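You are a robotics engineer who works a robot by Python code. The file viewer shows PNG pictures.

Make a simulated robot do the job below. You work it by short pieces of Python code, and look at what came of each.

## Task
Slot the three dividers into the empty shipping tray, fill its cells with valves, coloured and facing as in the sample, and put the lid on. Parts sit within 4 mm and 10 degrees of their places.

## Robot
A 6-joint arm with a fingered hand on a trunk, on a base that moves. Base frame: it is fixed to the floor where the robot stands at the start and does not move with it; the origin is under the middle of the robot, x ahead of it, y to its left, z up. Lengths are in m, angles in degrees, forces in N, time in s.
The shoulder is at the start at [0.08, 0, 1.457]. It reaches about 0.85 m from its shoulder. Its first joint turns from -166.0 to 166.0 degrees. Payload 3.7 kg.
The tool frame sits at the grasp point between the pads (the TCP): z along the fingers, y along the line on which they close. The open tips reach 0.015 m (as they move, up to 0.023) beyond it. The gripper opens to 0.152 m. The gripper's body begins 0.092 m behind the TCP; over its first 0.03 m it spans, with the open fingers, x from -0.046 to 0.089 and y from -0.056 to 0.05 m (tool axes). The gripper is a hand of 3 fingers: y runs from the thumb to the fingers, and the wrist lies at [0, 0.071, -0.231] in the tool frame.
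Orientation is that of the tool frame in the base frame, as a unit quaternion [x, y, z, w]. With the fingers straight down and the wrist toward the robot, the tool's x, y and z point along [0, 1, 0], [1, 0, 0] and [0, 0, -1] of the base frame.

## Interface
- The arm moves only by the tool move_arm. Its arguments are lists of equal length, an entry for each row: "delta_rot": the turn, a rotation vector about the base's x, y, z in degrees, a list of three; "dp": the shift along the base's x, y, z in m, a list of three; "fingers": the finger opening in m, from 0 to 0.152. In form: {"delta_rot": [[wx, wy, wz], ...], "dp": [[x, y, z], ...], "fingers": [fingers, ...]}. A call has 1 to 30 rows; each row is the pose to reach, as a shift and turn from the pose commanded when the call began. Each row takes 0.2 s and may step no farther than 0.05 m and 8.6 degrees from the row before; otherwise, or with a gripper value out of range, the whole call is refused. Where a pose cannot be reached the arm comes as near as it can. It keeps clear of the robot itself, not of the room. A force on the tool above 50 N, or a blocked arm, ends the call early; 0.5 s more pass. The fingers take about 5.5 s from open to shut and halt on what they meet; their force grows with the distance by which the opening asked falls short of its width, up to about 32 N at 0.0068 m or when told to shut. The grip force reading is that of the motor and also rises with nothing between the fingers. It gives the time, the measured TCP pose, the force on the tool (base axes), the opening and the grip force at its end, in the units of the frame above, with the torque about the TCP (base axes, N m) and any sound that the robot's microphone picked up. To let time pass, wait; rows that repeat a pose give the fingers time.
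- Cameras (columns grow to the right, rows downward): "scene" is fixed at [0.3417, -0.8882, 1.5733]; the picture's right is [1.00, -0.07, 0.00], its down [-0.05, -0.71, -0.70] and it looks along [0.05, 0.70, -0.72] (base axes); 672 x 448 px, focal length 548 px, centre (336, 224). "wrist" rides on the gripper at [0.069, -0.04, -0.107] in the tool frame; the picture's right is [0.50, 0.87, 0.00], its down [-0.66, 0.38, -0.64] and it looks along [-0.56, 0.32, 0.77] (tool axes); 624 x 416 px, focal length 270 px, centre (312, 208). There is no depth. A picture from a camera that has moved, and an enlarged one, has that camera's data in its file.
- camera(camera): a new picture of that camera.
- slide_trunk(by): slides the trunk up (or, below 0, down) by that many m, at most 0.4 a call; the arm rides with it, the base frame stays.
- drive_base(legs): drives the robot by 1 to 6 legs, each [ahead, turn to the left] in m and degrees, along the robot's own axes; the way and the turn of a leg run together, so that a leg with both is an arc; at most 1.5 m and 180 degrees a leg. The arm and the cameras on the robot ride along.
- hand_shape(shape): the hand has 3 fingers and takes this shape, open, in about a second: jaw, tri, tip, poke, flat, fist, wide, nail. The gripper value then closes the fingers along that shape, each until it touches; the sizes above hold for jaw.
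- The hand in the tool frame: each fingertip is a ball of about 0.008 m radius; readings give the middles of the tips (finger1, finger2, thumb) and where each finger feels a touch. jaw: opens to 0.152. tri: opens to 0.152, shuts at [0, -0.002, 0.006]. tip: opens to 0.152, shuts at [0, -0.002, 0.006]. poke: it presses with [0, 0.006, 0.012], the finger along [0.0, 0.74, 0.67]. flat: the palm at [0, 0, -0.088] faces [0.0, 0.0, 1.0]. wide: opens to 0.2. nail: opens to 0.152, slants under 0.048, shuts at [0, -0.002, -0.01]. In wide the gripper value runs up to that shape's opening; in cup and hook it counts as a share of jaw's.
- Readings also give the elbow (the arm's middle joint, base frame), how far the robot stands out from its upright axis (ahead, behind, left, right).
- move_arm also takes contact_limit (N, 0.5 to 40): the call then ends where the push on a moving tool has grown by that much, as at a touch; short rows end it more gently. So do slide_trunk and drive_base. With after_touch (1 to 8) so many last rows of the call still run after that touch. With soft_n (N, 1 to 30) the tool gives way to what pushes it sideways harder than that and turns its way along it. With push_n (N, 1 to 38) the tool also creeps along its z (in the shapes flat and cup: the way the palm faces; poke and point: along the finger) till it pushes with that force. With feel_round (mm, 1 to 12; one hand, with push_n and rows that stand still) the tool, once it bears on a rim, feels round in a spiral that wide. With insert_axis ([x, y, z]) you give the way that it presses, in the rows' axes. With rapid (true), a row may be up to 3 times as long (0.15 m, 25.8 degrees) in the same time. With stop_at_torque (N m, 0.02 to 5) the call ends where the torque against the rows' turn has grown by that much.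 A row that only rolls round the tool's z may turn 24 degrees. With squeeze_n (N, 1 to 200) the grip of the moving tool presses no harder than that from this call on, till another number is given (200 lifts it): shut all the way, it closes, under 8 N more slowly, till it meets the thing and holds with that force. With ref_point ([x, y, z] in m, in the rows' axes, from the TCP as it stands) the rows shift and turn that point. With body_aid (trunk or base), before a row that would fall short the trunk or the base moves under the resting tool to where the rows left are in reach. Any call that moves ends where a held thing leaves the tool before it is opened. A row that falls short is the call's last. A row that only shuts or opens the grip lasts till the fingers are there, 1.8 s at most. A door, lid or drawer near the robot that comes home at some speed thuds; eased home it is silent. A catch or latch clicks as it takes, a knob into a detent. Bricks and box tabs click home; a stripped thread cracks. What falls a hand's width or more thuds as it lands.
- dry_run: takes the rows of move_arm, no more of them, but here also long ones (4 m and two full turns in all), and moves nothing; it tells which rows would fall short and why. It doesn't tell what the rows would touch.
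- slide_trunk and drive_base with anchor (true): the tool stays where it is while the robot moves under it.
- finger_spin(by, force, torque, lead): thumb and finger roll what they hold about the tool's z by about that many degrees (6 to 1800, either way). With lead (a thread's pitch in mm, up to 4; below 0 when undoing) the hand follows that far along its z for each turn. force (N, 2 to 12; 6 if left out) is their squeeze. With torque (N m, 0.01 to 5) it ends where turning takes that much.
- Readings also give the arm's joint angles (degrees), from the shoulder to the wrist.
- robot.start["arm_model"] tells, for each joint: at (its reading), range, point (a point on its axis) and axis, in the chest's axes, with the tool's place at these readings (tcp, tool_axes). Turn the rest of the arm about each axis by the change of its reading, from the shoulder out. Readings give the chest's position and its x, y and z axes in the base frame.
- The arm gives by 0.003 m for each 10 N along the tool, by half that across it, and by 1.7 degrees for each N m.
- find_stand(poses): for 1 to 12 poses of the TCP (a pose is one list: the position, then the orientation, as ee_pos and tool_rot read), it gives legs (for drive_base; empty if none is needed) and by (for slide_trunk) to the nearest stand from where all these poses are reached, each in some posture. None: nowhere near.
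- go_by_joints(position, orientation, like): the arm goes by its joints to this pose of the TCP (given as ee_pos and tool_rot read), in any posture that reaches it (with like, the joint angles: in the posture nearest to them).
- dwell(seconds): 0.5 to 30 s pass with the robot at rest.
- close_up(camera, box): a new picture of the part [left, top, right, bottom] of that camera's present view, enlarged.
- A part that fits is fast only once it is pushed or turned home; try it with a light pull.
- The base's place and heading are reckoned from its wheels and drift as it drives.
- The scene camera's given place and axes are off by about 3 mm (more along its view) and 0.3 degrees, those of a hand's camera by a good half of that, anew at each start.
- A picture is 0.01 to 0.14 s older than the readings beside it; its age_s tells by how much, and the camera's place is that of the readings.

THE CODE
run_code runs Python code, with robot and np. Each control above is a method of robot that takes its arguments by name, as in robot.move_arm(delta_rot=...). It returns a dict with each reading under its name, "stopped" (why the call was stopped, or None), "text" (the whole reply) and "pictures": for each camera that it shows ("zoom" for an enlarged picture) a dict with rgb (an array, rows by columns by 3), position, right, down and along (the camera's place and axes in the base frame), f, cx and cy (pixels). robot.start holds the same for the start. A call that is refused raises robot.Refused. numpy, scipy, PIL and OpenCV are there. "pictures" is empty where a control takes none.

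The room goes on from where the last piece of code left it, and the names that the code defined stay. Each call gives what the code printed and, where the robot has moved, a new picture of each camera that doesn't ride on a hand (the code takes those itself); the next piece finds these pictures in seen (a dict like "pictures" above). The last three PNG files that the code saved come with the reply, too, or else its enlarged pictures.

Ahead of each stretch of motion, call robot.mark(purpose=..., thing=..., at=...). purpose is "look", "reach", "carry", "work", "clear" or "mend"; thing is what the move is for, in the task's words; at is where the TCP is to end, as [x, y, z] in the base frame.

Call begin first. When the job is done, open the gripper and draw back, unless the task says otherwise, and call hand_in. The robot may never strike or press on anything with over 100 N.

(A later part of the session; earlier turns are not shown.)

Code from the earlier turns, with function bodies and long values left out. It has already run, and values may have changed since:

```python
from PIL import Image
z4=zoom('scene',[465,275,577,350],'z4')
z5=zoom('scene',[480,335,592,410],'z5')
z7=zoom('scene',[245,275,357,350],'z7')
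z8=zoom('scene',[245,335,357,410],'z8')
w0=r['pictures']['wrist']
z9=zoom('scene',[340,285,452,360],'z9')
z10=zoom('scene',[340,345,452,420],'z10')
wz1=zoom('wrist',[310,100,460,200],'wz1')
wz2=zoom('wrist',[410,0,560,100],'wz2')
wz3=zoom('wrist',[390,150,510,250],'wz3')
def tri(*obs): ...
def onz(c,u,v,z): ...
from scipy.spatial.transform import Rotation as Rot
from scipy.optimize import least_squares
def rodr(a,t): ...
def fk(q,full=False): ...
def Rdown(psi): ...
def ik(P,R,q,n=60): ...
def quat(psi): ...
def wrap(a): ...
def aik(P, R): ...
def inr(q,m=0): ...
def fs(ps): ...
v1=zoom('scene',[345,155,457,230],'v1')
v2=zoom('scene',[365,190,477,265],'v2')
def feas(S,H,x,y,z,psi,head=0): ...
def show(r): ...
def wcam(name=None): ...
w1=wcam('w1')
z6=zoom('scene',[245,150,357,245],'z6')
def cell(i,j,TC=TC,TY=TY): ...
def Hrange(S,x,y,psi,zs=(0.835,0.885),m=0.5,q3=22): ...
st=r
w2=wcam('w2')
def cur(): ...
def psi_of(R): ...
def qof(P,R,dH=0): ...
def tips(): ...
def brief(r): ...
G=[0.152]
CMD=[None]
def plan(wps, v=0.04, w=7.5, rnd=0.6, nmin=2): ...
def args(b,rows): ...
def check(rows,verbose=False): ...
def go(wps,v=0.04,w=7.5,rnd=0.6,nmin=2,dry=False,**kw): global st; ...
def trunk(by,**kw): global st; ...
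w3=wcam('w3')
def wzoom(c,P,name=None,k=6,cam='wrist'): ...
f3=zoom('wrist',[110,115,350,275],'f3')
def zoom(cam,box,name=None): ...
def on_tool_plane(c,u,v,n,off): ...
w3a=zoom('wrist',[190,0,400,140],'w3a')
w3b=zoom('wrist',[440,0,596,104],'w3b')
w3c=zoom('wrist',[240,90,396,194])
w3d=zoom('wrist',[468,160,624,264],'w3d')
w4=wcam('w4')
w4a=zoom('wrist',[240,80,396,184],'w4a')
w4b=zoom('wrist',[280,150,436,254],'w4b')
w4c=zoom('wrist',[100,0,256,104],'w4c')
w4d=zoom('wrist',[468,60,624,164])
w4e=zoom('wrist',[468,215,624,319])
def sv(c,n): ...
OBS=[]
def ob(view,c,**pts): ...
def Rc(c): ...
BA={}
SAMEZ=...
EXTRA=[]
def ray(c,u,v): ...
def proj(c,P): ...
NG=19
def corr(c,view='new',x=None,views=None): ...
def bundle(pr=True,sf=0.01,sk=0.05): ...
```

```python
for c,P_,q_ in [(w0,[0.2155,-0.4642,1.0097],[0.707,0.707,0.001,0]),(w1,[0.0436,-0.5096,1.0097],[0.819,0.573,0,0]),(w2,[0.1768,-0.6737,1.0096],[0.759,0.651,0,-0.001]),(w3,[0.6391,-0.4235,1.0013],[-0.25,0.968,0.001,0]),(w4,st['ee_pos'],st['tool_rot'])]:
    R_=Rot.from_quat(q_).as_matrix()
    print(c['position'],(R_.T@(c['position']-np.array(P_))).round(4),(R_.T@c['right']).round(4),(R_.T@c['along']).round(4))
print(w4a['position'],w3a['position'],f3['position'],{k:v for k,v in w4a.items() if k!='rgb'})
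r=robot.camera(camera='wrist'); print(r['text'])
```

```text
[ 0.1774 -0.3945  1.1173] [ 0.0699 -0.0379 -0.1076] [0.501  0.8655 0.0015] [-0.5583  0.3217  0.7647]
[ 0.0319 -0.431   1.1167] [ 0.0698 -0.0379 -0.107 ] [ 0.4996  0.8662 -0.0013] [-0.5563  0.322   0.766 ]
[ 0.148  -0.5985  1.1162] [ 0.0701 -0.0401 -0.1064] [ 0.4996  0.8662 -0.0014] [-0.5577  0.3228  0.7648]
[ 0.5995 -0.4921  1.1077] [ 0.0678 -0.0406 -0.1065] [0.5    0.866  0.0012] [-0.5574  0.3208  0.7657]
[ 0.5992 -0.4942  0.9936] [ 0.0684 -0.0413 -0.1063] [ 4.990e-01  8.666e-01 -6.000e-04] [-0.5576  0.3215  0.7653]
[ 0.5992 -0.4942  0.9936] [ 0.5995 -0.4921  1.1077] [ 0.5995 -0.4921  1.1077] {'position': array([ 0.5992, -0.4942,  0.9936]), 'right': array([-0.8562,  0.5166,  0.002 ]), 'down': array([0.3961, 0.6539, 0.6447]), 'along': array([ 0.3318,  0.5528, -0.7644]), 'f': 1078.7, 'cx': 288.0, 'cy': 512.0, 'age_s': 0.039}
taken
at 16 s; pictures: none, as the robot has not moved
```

```python
CAMP=np.array([0.0693,-0.04,-0.1068]); ca=np.array([-np.cos(np.radians(30))*np.sin(np.radians(40)),0.5*np.sin(np.radians(40)),np.cos(np.radians(40))]); cr=np.array([0.5,np.cos(np.radians(30)),0])
CAMR=np.stack([cr,np.cross(ca,cr),ca],1)
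VW={}
def regview(name,c,P_=None,q_=None):
    P_=np.array(st['ee_pos'] if P_ is None else P_); q_=st['tool_rot'] if q_ is None else q_
    R_=Rot.from_matrix([Rot.from_quat(q_).as_matrix(),Rc(c)@CAMR.T]).mean().as_matrix()
    VW[name]=((P_+c['position']-R_@CAMP)/2,R_)
regview('w0',w0,[0.2155,-0.4642,1.0097],[0.707,0.707,0.001,0]); regview('w3',w3,[0.6391,-0.4235,1.0013],[-0.25,0.968,0.001,0]); regview('w4',w4)
NG=15
def toolpose(view,x=None,views=None):
    x=BA['x'] if x is None else x; views=BA['views'] if views is None else views
    P_,R_=VW[view]
    if view in views:
        i=NG+6*views.index(view); P_=P_+x[i:i+3]; R_=rv(x[i+3:i+6])@R_
    return P_,R_
def rv(w):
    t=np.linalg.norm(w); return np.eye(3) if t<1e-14 else rodr(w/t,t)
def corr(c,view,x=None,views=None):
    x=BA['x'] if x is None else x; views=BA['views'] if views is None else views
    if view=='S': o=np.array(c['position'],float)+x[3:6]; R_=rv(x[6:9])@Rc(c)
    else:
        P_,Rt=toolpose(view,x,views); o=P_+Rt@(CAMP+x[9:12]); R_=Rt@CAMR@rv(x[12:15])
    if view in ('S','w0'):
        Z=rodr([0,0,1],x[2]); o=Z@o+np.array([x[0],x[1],0]); R_=Z@R_
    return dict(position=o,right=R_[:,0],down=R_[:,1],along=R_[:,2],f=c['f'],cx=c['cx'],cy=c['cy'],rgb=c['rgb'])
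def bundle(pr=True):
    views=sorted({o[0] for o in OBS}-{'S'}); names=sorted({o[4] for o in OBS}); n0=NG+6*len(views)
    X0=[]
    for n in names:
        o=[a for a in OBS if a[4]==n][0]; X0.append(BA.get('pts',{}).get(n,onz(o[1],o[2],o[3],0.84)))
    sig=np.r_[0.01,0.01,0.02,[0.003]*3,[0.005]*3,[0.0013]*3,[0.003]*3,([0.0005]*3+[0.001]*3)*len(views)]
    groups={}
    for o in OBS: groups.setdefault((o[0],id(o[1])),[]).append(o)
    gs=[(g[0][0],g[0][1],np.array([names.index(a[4]) for a in g]),np.array([a[2:4] for a in g],float)) for g in groups.values()]
    def res(x):
        X=x[n0:].reshape(-1,3); r=[]
        for view,c,idx,uv in gs:
            cc=corr(c,view,x,views); dep=(X[idx]-cc['position'])@cc['along']
            e=((proj(cc,X[idx])-uv)/np.hypot(1.0,0.00015*c['f']/dep)[:,None]).ravel(); r.append(e/(1+(e/2.5)**2)**0.25)
        r.append(x[:n0]/sig)
        for g in SAMEZ:
            zz=np.array([X[names.index(n),2] for n in g if n in names]); r.append((zz-zz.mean())/0.0002)
        for fn in EXTRA: r.append(np.atleast_1d(fn(dict(zip(names,X)),x,views)))
        return np.concatenate(r)
    x=np.r_[np.zeros(n0),np.ravel(X0)]
    for it in range(5):
        r0=res(x); J=np.stack([(res(x+1e-6*e)-r0)/1e-6 for e in np.eye(len(x))],1)
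        x=x-np.linalg.lstsq(J,r0,rcond=None)[0]*(0.6 if it<2 else 1)
    r0=res(x)
    BA.update(x=x,views=views,pts=dict(zip(names,x[n0:].reshape(-1,3))))
    sd=np.sqrt(np.diag(np.linalg.pinv(J.T@J)))
    print('odo',x[:2].round(4),np.degrees(x[2]).round(2),'scene',x[3:6].round(4),np.degrees(x[6:9]).round(2),'mount',x[9:12].round(4),'+-',sd[9:12].round(4),np.degrees(x[12:15]).round(2),'rms',np.sqrt(np.mean(r0**2)).round(2))
    k=0
    for g in groups.values():
        for a in g:
            if np.abs(r0[k:k+2]).max()>2.3: print('  outlier',a[0],a[4],r0[k:k+2].round(1))
            k+=2
    if pr:
        for i,n in enumerate(names):
            if pr is True or n.startswith(pr): print(n,BA['pts'][n].round(4),end='; ')
        print('sd',sd[n0:n0+3].round(4))
bundle()
print(toolpose('w4')[0],toolpose('w3')[0])
PT_=BA['pts']; mid=(PT_['La']+PT_['Lb']+PT_['Lc']+PT_['Ld'])/4; d=PT_['Lf']-PT_['Ln']; print(mid,np.linalg.norm(d),np.degrees(np.arctan2(d[1],d[0])))
```

```text
odo [-0.0009  0.0015] -0.26 scene [ 0.0028  0.0009 -0.0041] [-0.14  0.01  0.08] mount [-0.0002 -0.0005 -0.0008] +- [0.0012 0.0012 0.0012] [ 0.04 -0.07  0.09] rms 0.5
  outlier w3 La [-2.  -3.1]
La [ 0.6354 -0.4629  0.8396]; Lb [ 0.6355 -0.4549  0.8396]; Lc [ 0.6367 -0.4034  0.8396]; Ld [ 0.6368 -0.3953  0.8396]; Lf [ 0.6381 -0.3387  0.8396]; Ln [ 0.6341 -0.5196  0.8396]; b1 [ 0.4643 -0.0786  0.8571]; b2 [ 0.5067 -0.1608  0.8571]; b3 [ 0.5829 -0.2057  0.8571]; hFL [ 0.4416 -0.3831  0.8578]; hFR [ 0.4832 -0.3839  0.8578]; hNL [ 0.4394 -0.5022  0.8578]; hNR [ 0.481  -0.5032  0.8578]; lFL [0.2814 0.0189 0.8439]; lFR [0.3762 0.015  0.8439]; lNL [ 0.273  -0.1791  0.8439]; lNR [ 0.3677 -0.1837  0.8439]; rF [ 0.6809 -0.3205  0.8164]; rFL [ 0.6212 -0.3189  0.8164]; rFR [ 0.7006 -0.3207  0.8164]; rNR [ 0.6957 -0.5405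  0.8164]; s1f [ 0.6808 -0.4426  0.8396]; s1n [ 0.6791 -0.5221  0.8396]; s2f [ 0.6833 -0.3386  0.8396]; s2n [ 0.6813 -0.4178  0.8396]; sFL [ 0.4201 -0.3453  0.8374]; sFR [ 0.5063 -0.3471  0.8374]; sFRb [ 0.5068 -0.3476  0.8009]; sNL [ 0.416  -0.5356  0.8375]; sNLb [ 0.4167 -0.5357  0.8008]; tFL [ 0.2698 -0.3191  0.8374]; tFR [ 0.3564 -0.32    0.8373]; tNL [ 0.2674 -0.5091  0.8374]; tNLb [ 0.2671 -0.5095  0.8009]; tNR [ 0.3535 -0.5101  0.8374]; y1 [ 0.5423 -0.0461  0.8571]; y2 [ 0.5796 -0.1323  0.8571]; y3 [ 0.5178 -0.2305  0.8571]; sd [0.0013 0.0013 0.0017]
[ 0.63995229 -0.42429968  0.88676388] [ 0.63972616 -0.42416958  1.00173682]
[ 0.63610662 -0.42912969  0.83958876] 0.1809283577860492 88.74055947747692
at 16 s; pictures: none, as the robot has not moved
```

```python
def hold(g,n=1,**kw):
    global st
    st=robot.move_arm(dp=[[0,0,0]]*n,delta_rot=[[0,0,0]]*n,fingers=[g]*n,**kw); G[0]=g
    if st['stopped']: CMD[0]=None
    brief(st)
T=[0.6392,-0.4292,0.8372]
robot.mark(purpose='reach',thing='long divider',at=T)
go([([0.6392,-0.4292,0.862],118.75,0.024),(T,118.75,0.024)],v=0.015)
hold(0.0,2,squeeze_n=12)
print(tips())
w5=wcam('w5'); regview('w5',w5); s5=zoom('scene',[450,300,562,375],'s5')
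```

```text
t 17.0 stop None P [ 0.6375 -0.4273  0.8385] psi 118.96 tilt [-0.03  0.11] F [0.1, 0.5, -0.2] T [0.0, 0.05, -0.01] w 0.0242 gf 0.1 H 1.3423
  q [10.5, 43.5, 0.0, 43.4, -29.9, -58.7, -128.8] tips [[0.0184, 0.0098, 0.0054], [-0.0174, 0.0101, 0.0066], [-0.0002, -0.0209, 0.0057]] {"joints allow a turn about the tool's z of": [20.0, -30.0]}
t 18.6 stop None P [ 0.6376 -0.4273  0.8387] psi 118.96 tilt [-0.03  0.11] F [-0.7, -0.1, -0.5] T [-0.02, 0.01, 0.01] w 0.0 gf 11.8 H 1.3423
  q [10.5, 43.5, 0.0, 43.3, -30.0, -58.7, -128.8] tips [[0.0096, 0.0055, 0.0066], [-0.0063, 0.0039, 0.0057], [-0.0001, -0.0069, 0.0061]] {'mean force': [-0.11, -0.07, 0.37], 'touch': [[0.0045, 0.0027, 0.006], None, [0.0016, -0.0028, 0.0063]], "joints allow a turn about the tool's z of": [20.0, -30.0]}
[[ 0.6265 -0.4271  0.8321]
 [ 0.6412 -0.4208  0.833 ]
 [ 0.641  -0.4333  0.8326]]
at 19 s; pictures: scene, w5.png, s5.png
```

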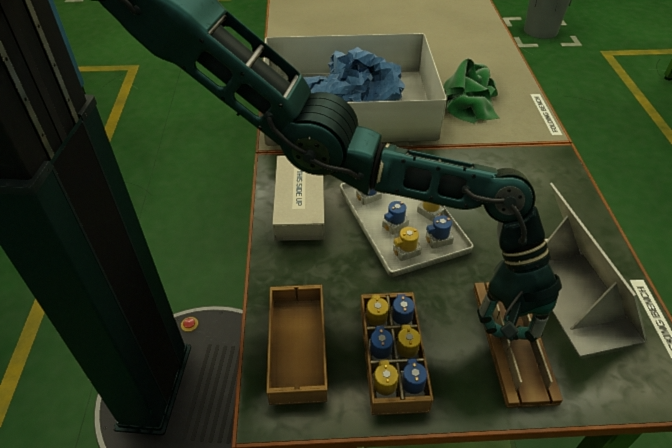

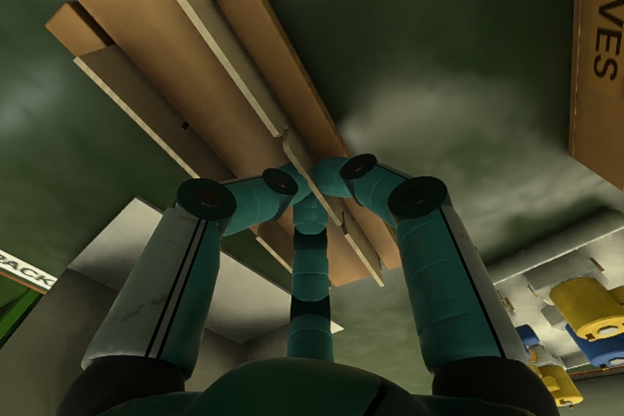

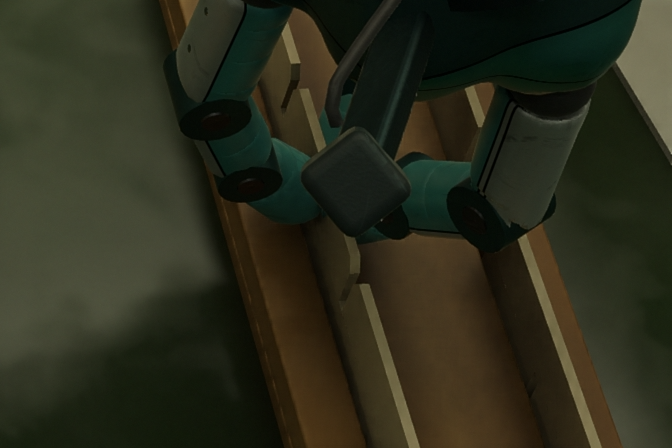

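```python
w5a=zoom('wrist',[240,120,396,224],'w5a'); w5b=zoom('wrist',[290,200,446,304],'w5b'); w5c=zoom('wrist',[140,0,296,104])
print(VW['w5'][0],psi_of(VW['w5'][1]))
for n in ['La','Lb','Lc']: print(n,proj(corr(w5a,'w5'),BA['pts'][n]))
for n in ['Ld','Lf','rF','rFL']: print(n,proj(corr(w5b,'w5'),BA['pts'][n]))
print(st['text'])
```

```text
[ 0.63858529 -0.42739715  0.83873854] 118.89409191817212
La [144.72452277  49.10736871]
Lb [187.31206504 109.67161758]
Lc [397.29916236 409.73272799]
Ld [223.03886768 126.35012103]
Lf [367.15451837 332.56252147]
rF [183.91063306 343.42935665]
rFL [465.58623341 253.02987445]
time_s: 18.6
ee_pos: [0.6376, -0.4273, 0.8387]
tool_rot: [-0.25, 0.968, 0.001, 0.0]
wrist_force: [-0.7, -0.1, -0.5]
mean force: [-0.11, -0.07, 0.37]
torque: [-0.02, 0.01, 0.01]
grip_width: 0.0
gripper_force: 11.8
shape: jaw
fingertips: [[0.0096, 0.0055, 0.0066], [-0.0063, 0.0039, 0.0057], [-0.0001, -0.0069, 0.0061]]
touch: [[0.0045, 0.0027, 0.006], -, [0.0016, -0.0028, 0.0063]]
joint angles: [10.5, 43.5, 0.0, 43.3, -30.0, -58.7, -128.8]
elbow: [0.3605, -0.2799, 1.1194]
joints allow a turn about the tool's z of: [20.0, -30.0]
trunk travel left (down, up): [-0.702, 0.138]
robot x, y, heading: [0.0316, -0.1809, -8.8]
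stands out: [0.687, 0.268, 0.304, 0.304]
chest position: [0.0335, -0.1827, 1.3423]
chest axes: [[0.9882, -0.1534, 0.0001], [0.1534, 0.9882, 0.0001], [-0.0001, -0.0001, 1.0]]
at 19 s; pictures: w5a.png, w5b.png
```

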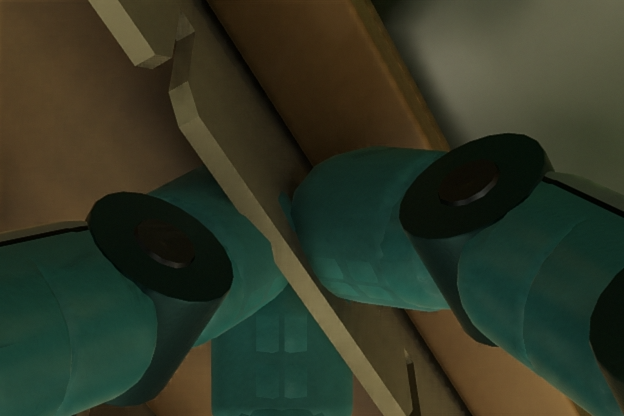

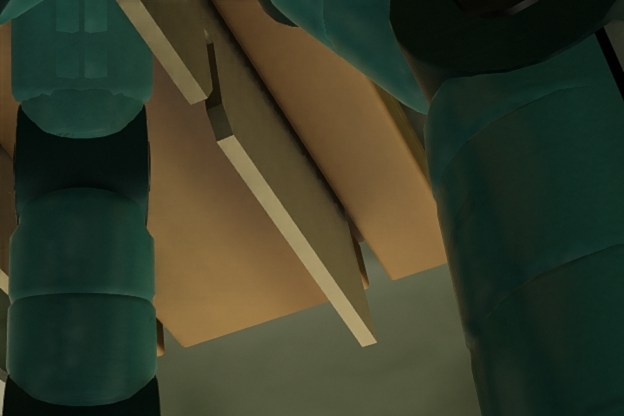

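```python
tc=(PT_['tNL']+PT_['tNR']+PT_['tFL']+PT_['tFR'])/4; d=PT_['tFL']+PT_['tFR']-PT_['tNL']-PT_['tNR']; ty=np.degrees(np.arctan2(d[1],d[0]))-90; print(tc,ty)
robot.mark(purpose='carry',thing='long divider',at=[tc[0]+0.003,tc[1],0.837])
go([([0.6392,-0.4292,0.857],118.75,0.0,0.008),([0.6392,-0.4292,0.915],118.75,0.0,0.025)])
w6=wcam('w6'); regview('w6',w6); s6=zoom('scene',[450,260,600,360],'s6')
w6a=zoom('wrist',[240,120,396,224],'w6a'); w6b=zoom('wrist',[290,200,446,304]); w6c=zoom('wrist',[140,0,296,104])
```

```text
[ 0.31176283 -0.41456588  0.83739815] -0.7969439284089219
t 20.4 stop None P [ 0.6378 -0.4282  0.9174] psi 118.96 tilt [0.11 0.03] F [0.2, -0.2, 0.1] T [0.01, 0.01, -0.01] w 0.0 gf 11.9 H 1.3423
  q [10.6, 42.7, 0.0, 62.2, -26.2, -74.5, -138.0] tips [[0.0096, 0.0055, 0.0066], [-0.0063, 0.0039, 0.0057], [-0.0001, -0.0069, 0.0061]] {'touch': [[0.004, 0.0015, 0.0059], None, [0.0007, -0.0031, 0.0056]], "joints allow a turn about the tool's z of": [50.0, -30.0]}
at 20 s; pictures: scene, w6.png, s6.png, w6a.png
```

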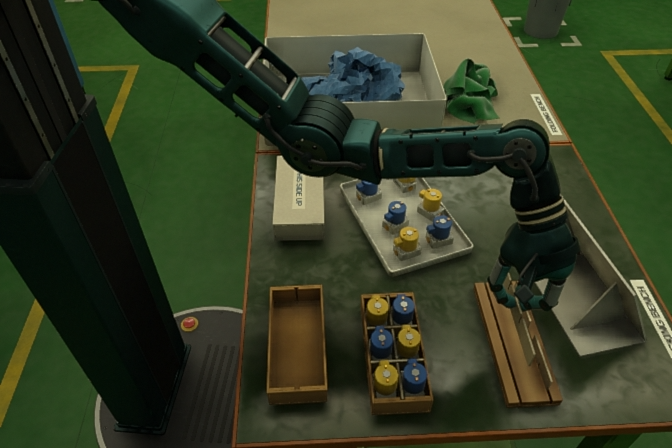

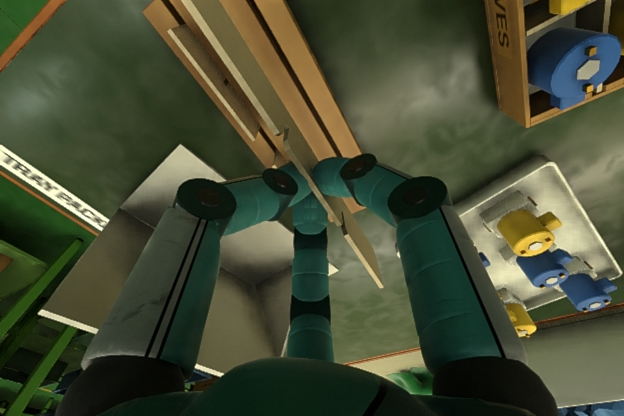

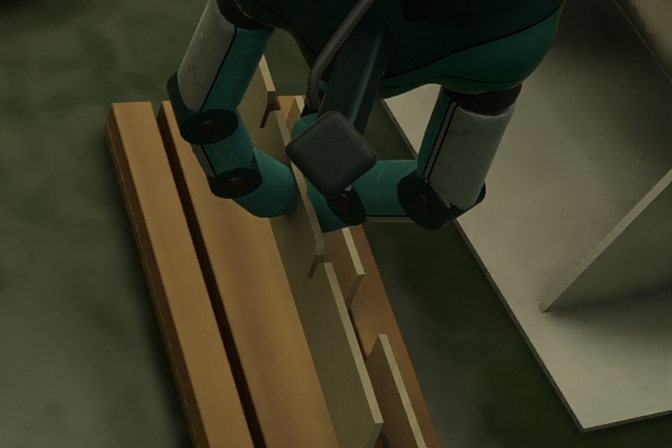

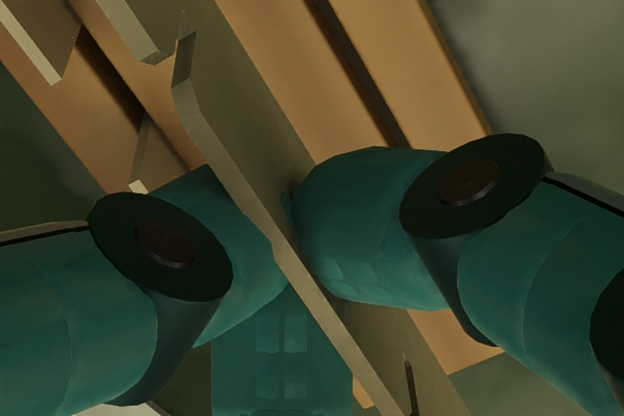

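```python
W=[([0.36,-0.416,0.915],119.05,0.0),([0.3155,-0.4146,0.879],119.05,0.0,0.025)]
b,rows=plan(W); print(check(rows),robot.dry_run(**args(b,rows))['text'])
go(W,v=0.035)
w7=wcam('w7'); regview('w7',w7); s7a=zoom('scene',[245,335,357,410],'s7a'); s7b=zoom('scene',[245,255,357,330],'s7b')
```

```text
True every row is in reach
fingertips at the last pose, as now bent (base frame): [[0.304, -0.414, 0.875], [0.318, -0.407, 0.876], [0.318, -0.42, 0.875]]
t 23.4 stop None P [ 0.3141 -0.414   0.8809] psi 118.71 tilt [0.08 0.14] F [0.1, -0.1, -0.4] T [-0.01, 0.01, 0.01] w 0.0 gf 11.5 H 1.3423
  q [34.7, -7.4, 0.0, 130.3, -11.1, -84.3, -165.1] tips [[0.0096, 0.0055, 0.0066], [-0.0063, 0.0039, 0.0057], [-0.0001, -0.0069, 0.0061]] {'touch': [[0.0039, 0.0019, 0.0052], None, [0.0014, -0.003, 0.0062]], "joints allow a turn about the tool's z of": [60.0, 0.0]}
at 23 s; pictures: scene, w7.png, s7a.png, s7b.png
```

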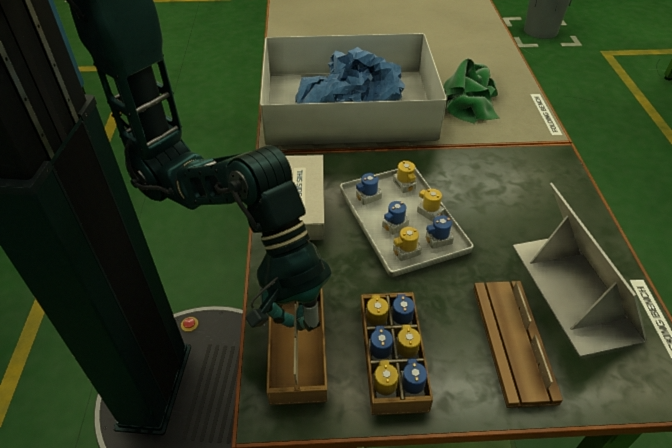

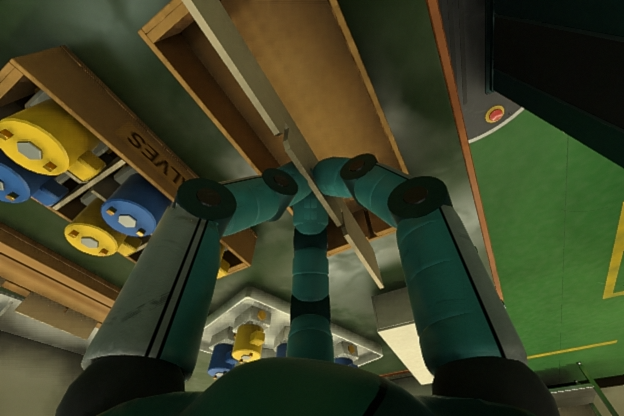

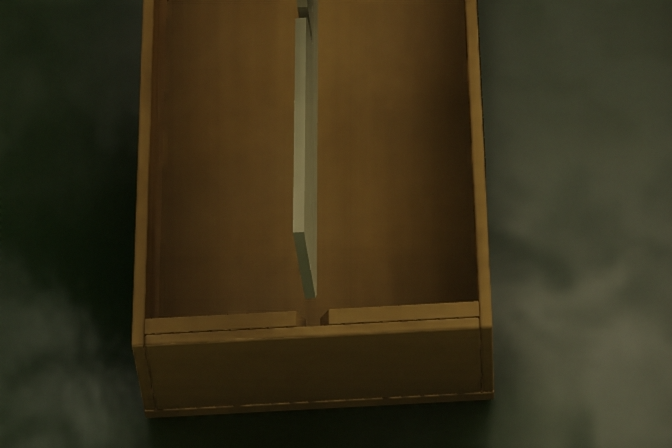

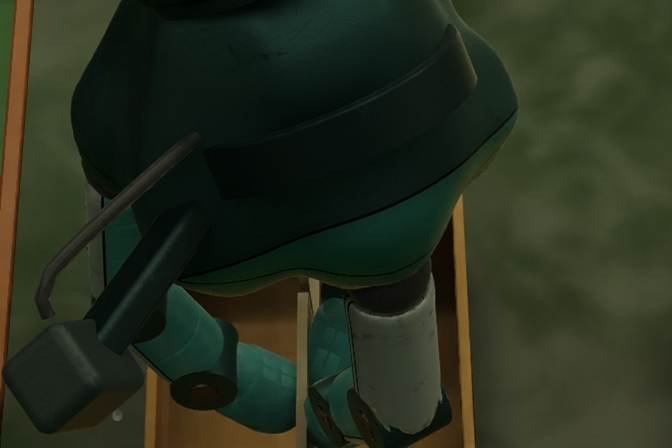

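```python
def svb(c,n,g=0.7): Image.fromarray((255*(c['rgb']/255.)**g).astype(np.uint8)).save(n+'.png')
w7a=zoom('wrist',[240,120,396,224]); w7b=zoom('wrist',[290,200,446,304]); w7c=zoom('wrist',[120,0,276,104]); w7d=zoom('wrist',[0,130,210,270]); w7e=zoom('wrist',[190,280,370,400]); w7f=zoom('wrist',[340,280,520,400]); s7c=zoom('scene',[245,300,357,375])
svb(w7a,'w7a');svb(w7b,'w7b');svb(w7c,'w7c')
```

```text
at 23 s; pictures: w7a.png, w7b.png, w7c.png
```

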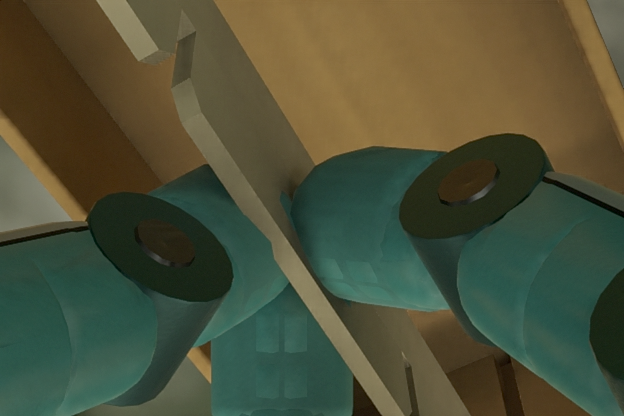

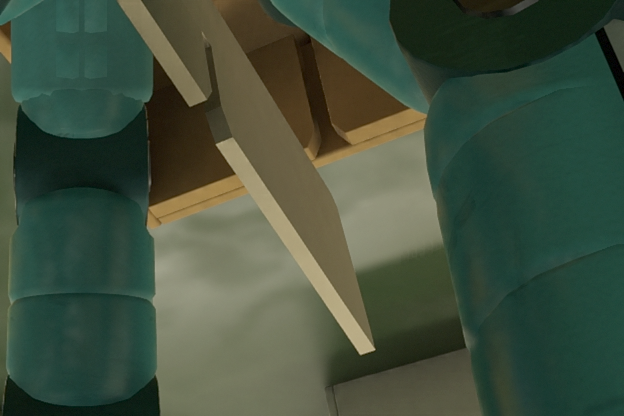

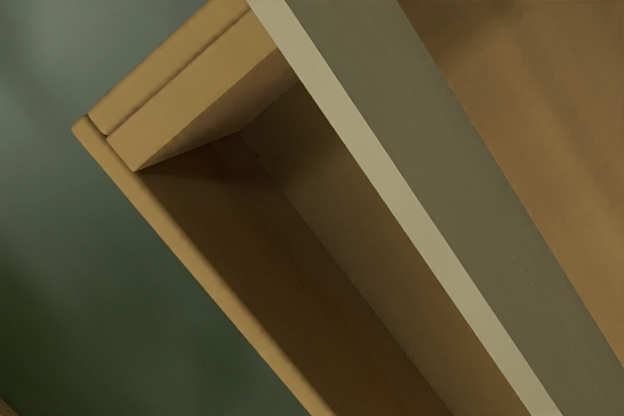

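```python
svb(w7d,'w7d');svb(w7f,'w7f');svb(s7c,'s7c')
```

```text
at 23 s; pictures: w7d.png, w7f.png, s7c.png
```

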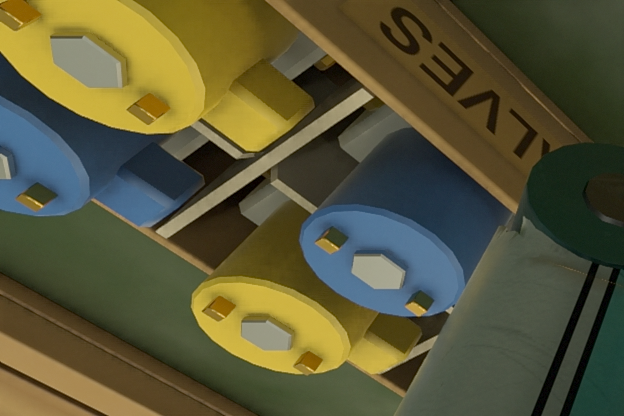

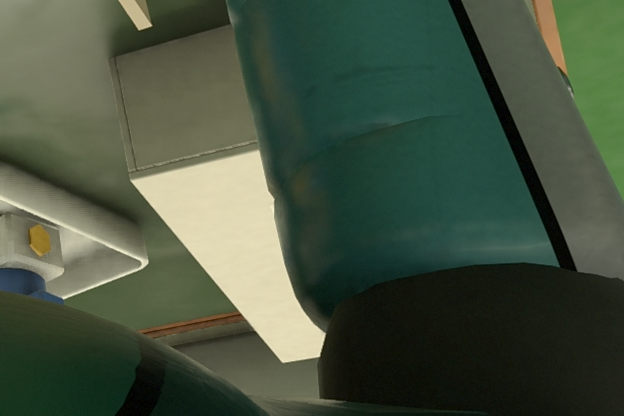

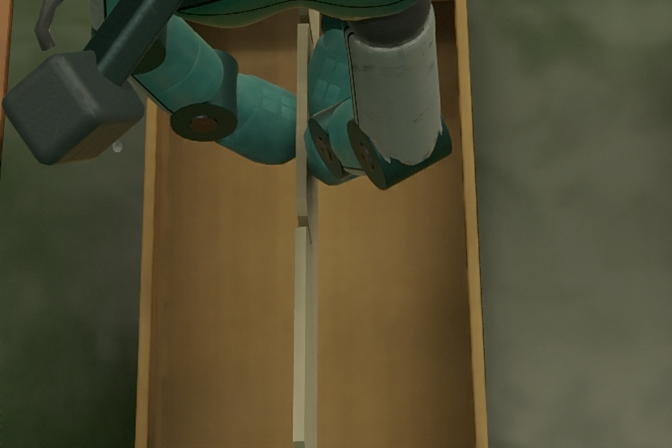

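```python
ob('w7',w7c,tNR=(70,128),tiNR=(135,172)); ob('S',z8,tiNR=(478,302),tiNL=(146,319),tsNL=(297,326),tsNR=(329,324)); ob('w0',wz1,tiNR=(346,312),tiNL=(121,186))
ob('w7',w7b,tsFR=(311,160),tsFL=(351,144)); ob('S',z7,tsFR=(321,72),tsFL=(293,74),tiFR=(451,78),tiFL=(164,91)); ob('w0',wz2,tiFR=(499,116))
ob('w7',w7d,hNL=(85,63),hML=(378,273),hMR=(266,335)); ob('S',z9,hML=(252,315),hMR=(416,307))
ob('w7',w7f,lNR=(130,180),lFR=(283,363),lNRb=(110,57)); ob('S',z6,lNRb=(447,422),lNLb=(214,427))
ob('w5',w5b,rF=(185,347))
SAMEZ[0]+=['tiNR','tiNL','tiFR','tiFL','tsFR','tsFL','tsNL','tsNR']; SAMEZ[2]+=['hML','hMR']; SAMEZ[1]+=['lNRb','lNLb']
OBS[:]=[o for o in OBS if not (o[0]=='w3' and o[4]=='La')]
bundle(('t','l'))
def fitrigid(obs,model,x0,extra0=(),prior=None):
    # obs: (cam,name,(u,v)) or (cam,(nameA,nameB),(u,v)) for a point on an edge
    def pts(x):
        R_=rv(x[3:6]); return {k:R_@np.array(v)+x[:3] for k,v in model(*x[6:]).items()}
    def res(x):
        X=pts(x); r=[]
        for c,n,uv in obs:
            if isinstance(n,tuple):
                a,b=proj(c,X[n[0]]),proj(c,X[n[1]]); d=(b-a)/np.linalg.norm(b-a); e=np.array(uv)-a; r.append([d[0]*e[1]-d[1]*e[0]])
            else: r.append(proj(c,X[n])-uv)
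        if prior: r.append(np.atleast_1d(prior(x)))
        return np.concatenate(r)
    x=np.r_[x0,extra0].astype(float)
    for it in range(12):
        r0=res(x); J=np.stack([(res(x+1e-6*e)-r0)/1e-6 for e in np.eye(len(x))],1); x=x-np.linalg.lstsq(J,r0,rcond=None)[0]
    print('fit',x[:3].round(4),np.degrees(x[3:6]).round(2),x[6:].round(4),'res',res(x).round(1))
    return x,pts(x)
def longm(L,h): return dict(n=(0,-L,0),a=(0,-.0338,0),b=(0,-.0258,0),c=(0,.0258,0),d=(0,.0338,0),f=(0,L,0),nb=(0,-L,-h),fb=(0,L,-h),nbm=(-.00125,-L,-h),fbm=(-.00125,L,-h))
cs=lambda c:corr(c,'S'); c7=lambda c:corr(c,'w7')
x,X=fitrigid([(cs(s7a),'n',(298,232)),(cs(s7a),'nb',(311,296)),(cs(s7a),'a',(301,18)),(cs(s7c),'c',(303,24)),(c7(w7a),'a',(147,57)),(c7(w7a),'b',(192,120)),(c7(w7b),'c',(198,103)),(c7(w7b),'d',(225,141)),(c7(w7b),'f',(368,352)),(c7(w7b),'fbm',(338,207)),(c7(w7c),('nbm','fbm'),(397,0)),(c7(w7c),('nbm','fbm'),(624,368)),(c7(w7c),('n','f'),(265,0))],longm,[0.312,-0.415,0.882,0,0,0],[0.0905,0.0335])
print({k:v.round(4) for k,v in X.items()}); PT_=BA['pts']
print('slot ends',(PT_['tsNL']+PT_['tsNR'])/2,(PT_['tsFL']+PT_['tsFR'])/2,'tool',toolpose('w7')[0],psi_of(toolpose('w7')[1]))
```

```text
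odo [-0.0007  0.0017] -0.29 scene [ 0.0027  0.0016 -0.0039] [-0.17  0.    0.07] mount [-0.0003 -0.0005 -0.0007] +- [0.0012 0.0012 0.0012] [ 0.06 -0.04  0.08] rms 0.45
lFL [0.2816 0.0178 0.845 ]; lFR [0.3765 0.0139 0.845 ]; lNL [ 0.2732 -0.1798  0.845 ]; lNLb [ 0.2743 -0.1803  0.8009]; lNR [ 0.3677 -0.1844  0.845 ]; lNRb [ 0.3671 -0.1844  0.8009]; tFL [ 0.2698 -0.3187  0.8376]; tFR [ 0.3564 -0.3198  0.8375]; tNL [ 0.2673 -0.5088  0.8376]; tNLb [ 0.267  -0.5092  0.801 ]; tNR [ 0.3532 -0.5098  0.8376]; tiFL [ 0.2732 -0.3256  0.8376]; tiFR [ 0.3532 -0.3269  0.8376]; tiNL [ 0.2702 -0.5018  0.8375]; tiNR [ 0.3504 -0.5029  0.8375]; tsFL [ 0.3092 -0.3222  0.8376]; tsFR [ 0.3177 -0.3221  0.8376]; tsNL [ 0.3067 -0.5063  0.8376]; tsNR [ 0.3144 -0.5064  0.8376]; sd [0.0012 0.0013 0.0014]
fit [ 0.3122 -0.4144  0.8824] [ 1.48 -1.13 -1.71] [0.0905 0.0324] res [ 1.2 -0.3 -1.9  0.1  0.2 -0.9  0.1 -2.3  2.6  0.1 -1.2 -2.1  0.1  0.3
 -1.6 -0.6 -0.3  1.1  0.7 -1.1 -1.1 -0.3 -0. ]
{'n': array([ 0.3096, -0.5049,  0.8801]), 'a': array([ 0.3112, -0.4482,  0.8816]), 'b': array([ 0.3115, -0.4402,  0.8818]), 'c': array([ 0.313 , -0.3887,  0.8831]), 'd': array([ 0.3132, -0.3807,  0.8833]), 'f': array([ 0.3149, -0.324 ,  0.8848]), 'nb': array([ 0.3102, -0.5041,  0.8476]), 'fb': array([ 0.3156, -0.3232,  0.8524]), 'nbm': array([ 0.309 , -0.504 ,  0.8476]), 'fbm': array([ 0.3143, -0.3231,  0.8523])}
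slot ends [ 0.31056747 -0.50634874  0.83758377] [ 0.31345901 -0.32213541  0.83762696] tool [ 0.3143017  -0.41386067  0.88099431] 118.78862345174
at 23 s; pictures: none, as the robot has not moved
```

```python
def relpose(dR,ref,ref_to,Ptool):
    # commanded pose after turning the held thing by dR and moving its point ref to ref_to
    Pc,Rc_=CMD[0] if CMD[0] is not None else cur()
    newP=np.array(ref_to)+dR@(np.array(Ptool)-np.array(ref))
    return Pc+newP-Ptool, dR@Rc_
dR=rodr([0,0,1],np.radians(-0.85))@rv(x[3:6]).T
Pt=toolpose('w7')[0]
A,RA=relpose(dR,x[:3],[0.3119,-0.4143,0.875],Pt); B,_=relpose(dR,x[:3],[0.3119,-0.4143,0.860],Pt)
go([(A,RA,0.0,0.004),(B,RA,0.0,0.005)],contact_limit=3)
w8=wcam(); regview('w8',w8); s8a=zoom('scene',[245,335,357,410]); w8b=zoom('wrist',[290,200,446,304]); svb(s8a,'s8a'); svb(w8b,'w8b')
```

```text
t 25.1 stop None P [ 0.3144 -0.4127  0.8581] psi 119.56 tilt [-0.9  -1.54] F [0.3, -0.2, 0.6] T [0.0, -0.01, 0.0] w 0.0 gf 12.0 H 1.3423
  q [32.9, -9.5, 0.0, 126.5, -13.5, -78.2, -163.8] tips [[0.0096, 0.0055, 0.0066], [-0.0063, 0.0039, 0.0057], [-0.0001, -0.0069, 0.0061]] {'touch': [[0.0033, 0.0026, 0.006], None, [0.0004, -0.0032, 0.0066]], "joints allow a turn about the tool's z of": [70.0, 0.0]}
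at 25 s; pictures: scene, s8a.png, w8b.png
```

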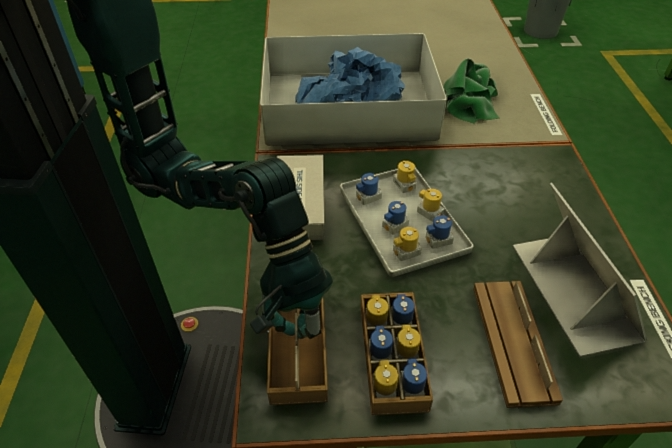

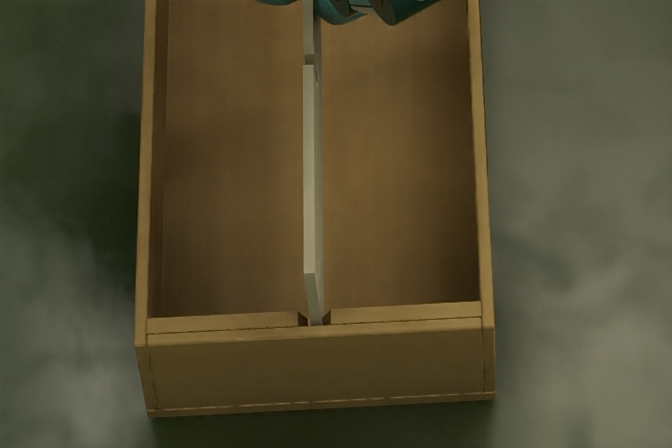

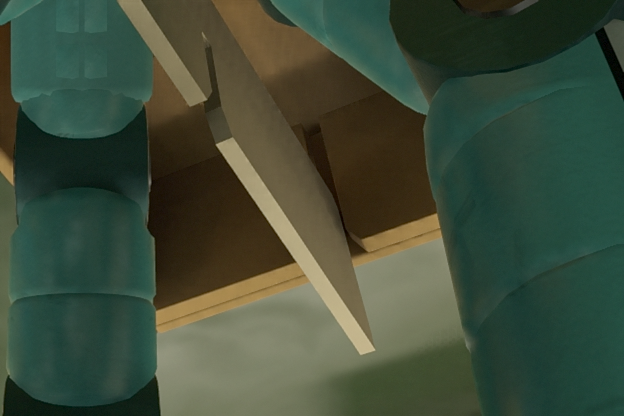

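```python
go([(B+[0,0,-0.027],RA,0.0,0.004)],contact_limit=3)
w9=wcam(); regview('w9',w9); s9a=zoom('scene',[245,335,357,410]); w9b=zoom('wrist',[290,200,446,304]); svb(s9a,'s9a'); svb(w9b,'w9b')
```

```text
t 27.4 stop stopped in row 9: the force on the tool changed by as much as was asked; the commanded pose now lies on the row's line, as far along as the tool got P [ 0.3131 -0.4134  0.8355] psi 119.67 tilt [-0.9  -1.54] F [0.0, -0.5, 0.4] T [0.0, 0.01, -0.02] w 0.0 gf 11.8 H 1.3423
  q [32.9, -10.7, 0.0, 122.5, -13.8, -73.2, -162.5] tips [[0.0096, 0.0055, 0.0066], [-0.0063, 0.0039, 0.0057], [-0.0001, -0.0069, 0.0061]] {'touch': [[0.0041, 0.0021, 0.0058], None, [0.0014, -0.0033, 0.0058]], "joints allow a turn about the tool's z of": [70.0, 0.0], 'stopped in row 9': "the force on the tool changed by as much as was asked; the commanded pose now lies on the row's line, as far along as the tool got"}
at 27 s; pictures: scene, s9a.png, w9b.png
```

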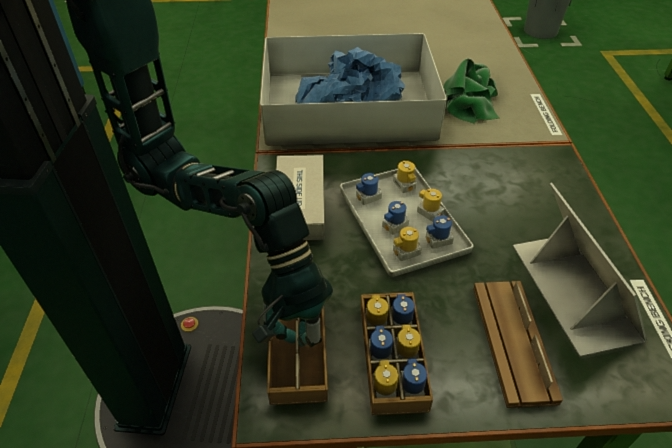

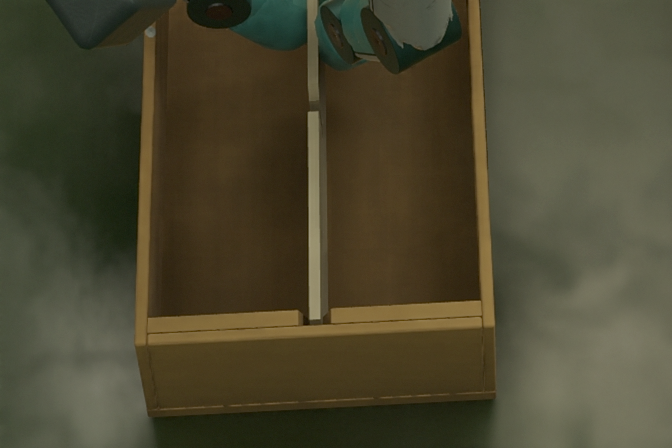

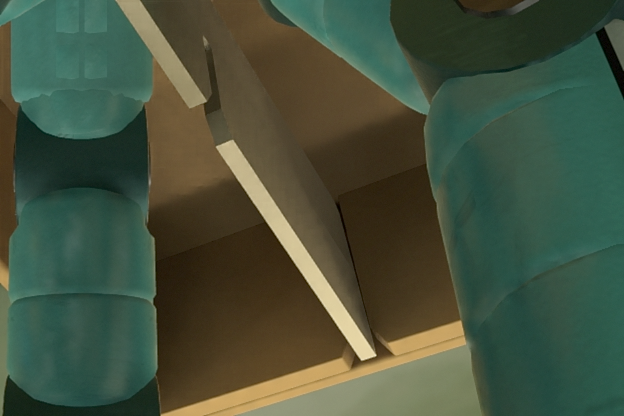

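```python
CMD[0]=(VW['w9'][0].copy(),VW['w9'][1].copy()); P0=CMD[0][0]
robot.mark(purpose='clear',thing='long divider',at=(P0+[0,0,0.03]).tolist())
hold(0.024,1)
T=[0.6844,-0.3782,0.840]
robot.mark(purpose='reach',thing='short divider',at=T)
go([(P0+[0,0,0.035],CMD[0][1],0.024,0.02),([0.38,-0.405,0.905],119,0.024),([T[0],T[1],0.915],119.05,0.024)])
trunk(-0.05)
w10=wcam('w10'); regview('w10',w10); w10a=zoom('wrist',[240,80,420,200],'w10a'); s10=zoom('scene',[200,275,402,410],'s10')
for n in ['s2n','s2f']: print(n,BA['pts'][n].round(4),proj(corr(w10a,'w10'),BA['pts'][n]))
print(VW['w10'][0])
```

```text
t 28.8 stop None P [ 0.3129 -0.4134  0.8353] psi 119.67 tilt [-0.9  -1.54] F [0.1, 0.2, 0.2] T [0.0, 0.0, 0.02] w 0.0248 gf 0.1 H 1.3423
  q [32.9, -10.7, 0.0, 122.5, -13.8, -73.1, -162.5] tips [[0.0185, 0.0103, 0.0067], [-0.0185, 0.01, 0.0055], [0.0003, -0.0198, 0.0057]] {'mean force': [-0.03, -0.51, 0.68], "joints allow a turn about the tool's z of": [70.0, 0.0]}
t 32.2 stop None P [ 0.6822 -0.3796  0.9155] psi 119.29 tilt [-0.42  0.25] F [1.1, 0.8, -1.2] T [-0.02, -0.01, 0.05] w 0.0244 gf 0.0 H 1.3423
  q [4.0, 50.9, 0.0, 45.0, -30.5, -70.0, -128.2] tips [[0.0168, 0.0106, 0.0068], [-0.0185, 0.01, 0.0055], [0.0003, -0.0198, 0.0057]] {"joints allow a turn about the tool's z of": [20.0, -30.0]}
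t 33.4 stop None P [ 0.6835 -0.3791  0.8658] psi 119.29 tilt [-0.31  0.27] F [0.6, -0.3, 0.0] T [-0.02, 0.01, 0.0] w 0.0244 gf 0.2 H 1.2922
  q [4.0, 50.8, 0.0, 45.5, -30.4, -70.3, -128.4] tips [[0.0168, 0.0106, 0.0068], [-0.0185, 0.01, 0.0055], [0.0003, -0.0198, 0.0057]] {}
s2n [ 0.6811 -0.4177  0.8399] [129.53026092  79.16116039]
s2f [ 0.6831 -0.3385  0.8399] [365.99213815 451.30896045]
[ 0.68413193 -0.37881676  0.86616988]
at 33 s; pictures: scene, w10.png, w10a.png, s10.png
```

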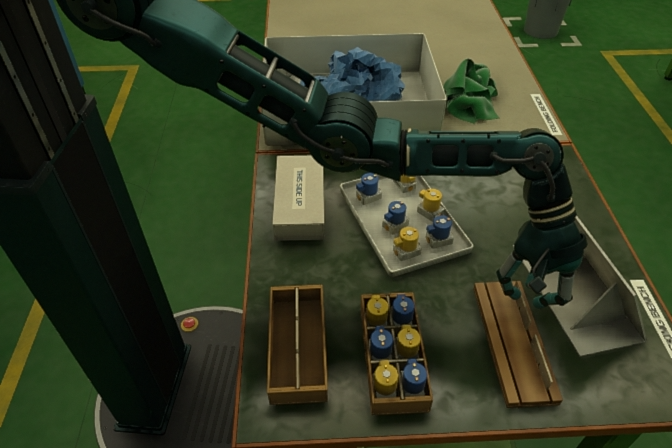

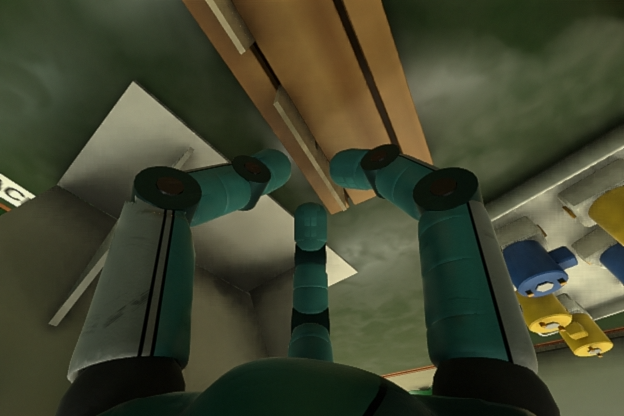

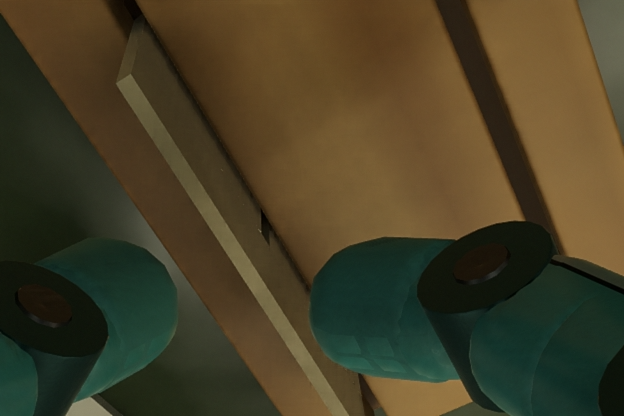

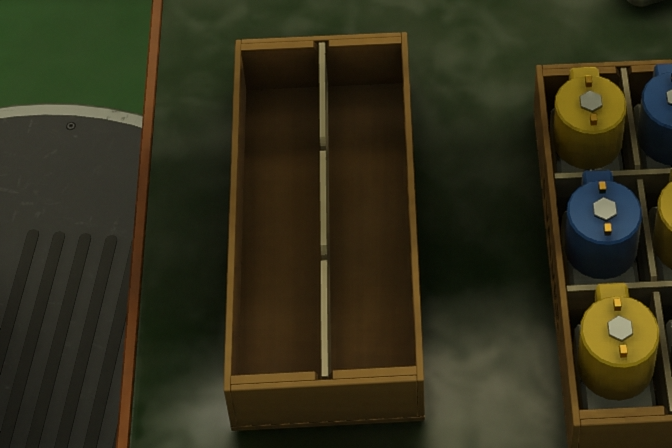

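```python
sA=zoom('scene',[245,275,357,350]); sB=zoom('scene',[245,335,357,410])
e=onz(corr(w10a,'w10'),124,80,0.8399); print(e)
tgt=np.array([e[0]+0.001+0.0021,e[1]+0.0396,0.840])
Pt,Rt=VW['w10']; dR=Rdown(119.05)@Rt.T
A,RA=relpose(dR,Pt,tgt,Pt); print(A)
go([(A,RA,0.024)],v=0.012)
hold(0.0,2,squeeze_n=12)
w11=wcam(); regview('w11',w11); w11a=zoom('wrist',[210,90,450,250]); svb(w11a,'w11a'); svb(sA,'sA'); svb(sB,'sB'); print(VW['w11'][0])
```

```text
[ 0.6819 -0.418   0.8399]
[ 0.68526807 -0.37778324  0.83883012]
t 34.6 stop None P [ 0.6827 -0.3785  0.8393] psi 119.18 tilt [0.05 0.25] F [-0.3, -0.1, 0.8] T [-0.02, -0.04, 0.02] w 0.0244 gf 0.0 H 1.2922
  q [4.1, 51.1, 0.0, 38.9, -31.7, -64.5, -124.7] tips [[0.0168, 0.0106, 0.0068], [-0.0185, 0.01, 0.0055], [0.0003, -0.0198, 0.0057]] {"joints allow a turn about the tool's z of": [10.0, -30.0]}
t 36.4 stop None P [ 0.6826 -0.3785  0.8394] psi 119.07 tilt [-0.03  0.11] F [0.3, 0.5, 0.2] T [-0.01, -0.05, -0.05] w 0.0012 gf 12.1 H 1.2922
  q [4.1, 51.1, 0.0, 39.0, -31.7, -64.6, -124.7] tips [[0.009, 0.005, 0.0065], [-0.006, 0.0047, 0.0049], [-0.0002, -0.0069, 0.0056]] {'mean force': [-0.1, -0.13, 0.18], 'touch': [[0.0037, 0.0016, 0.0057], None, [0.0012, -0.0029, 0.0065]], "joints allow a turn about the tool's z of": [10.0, -30.0]}
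[ 0.68369114 -0.37831734  0.83941648]
at 36 s; pictures: scene, w11a.png, sA.png, sB.png
```

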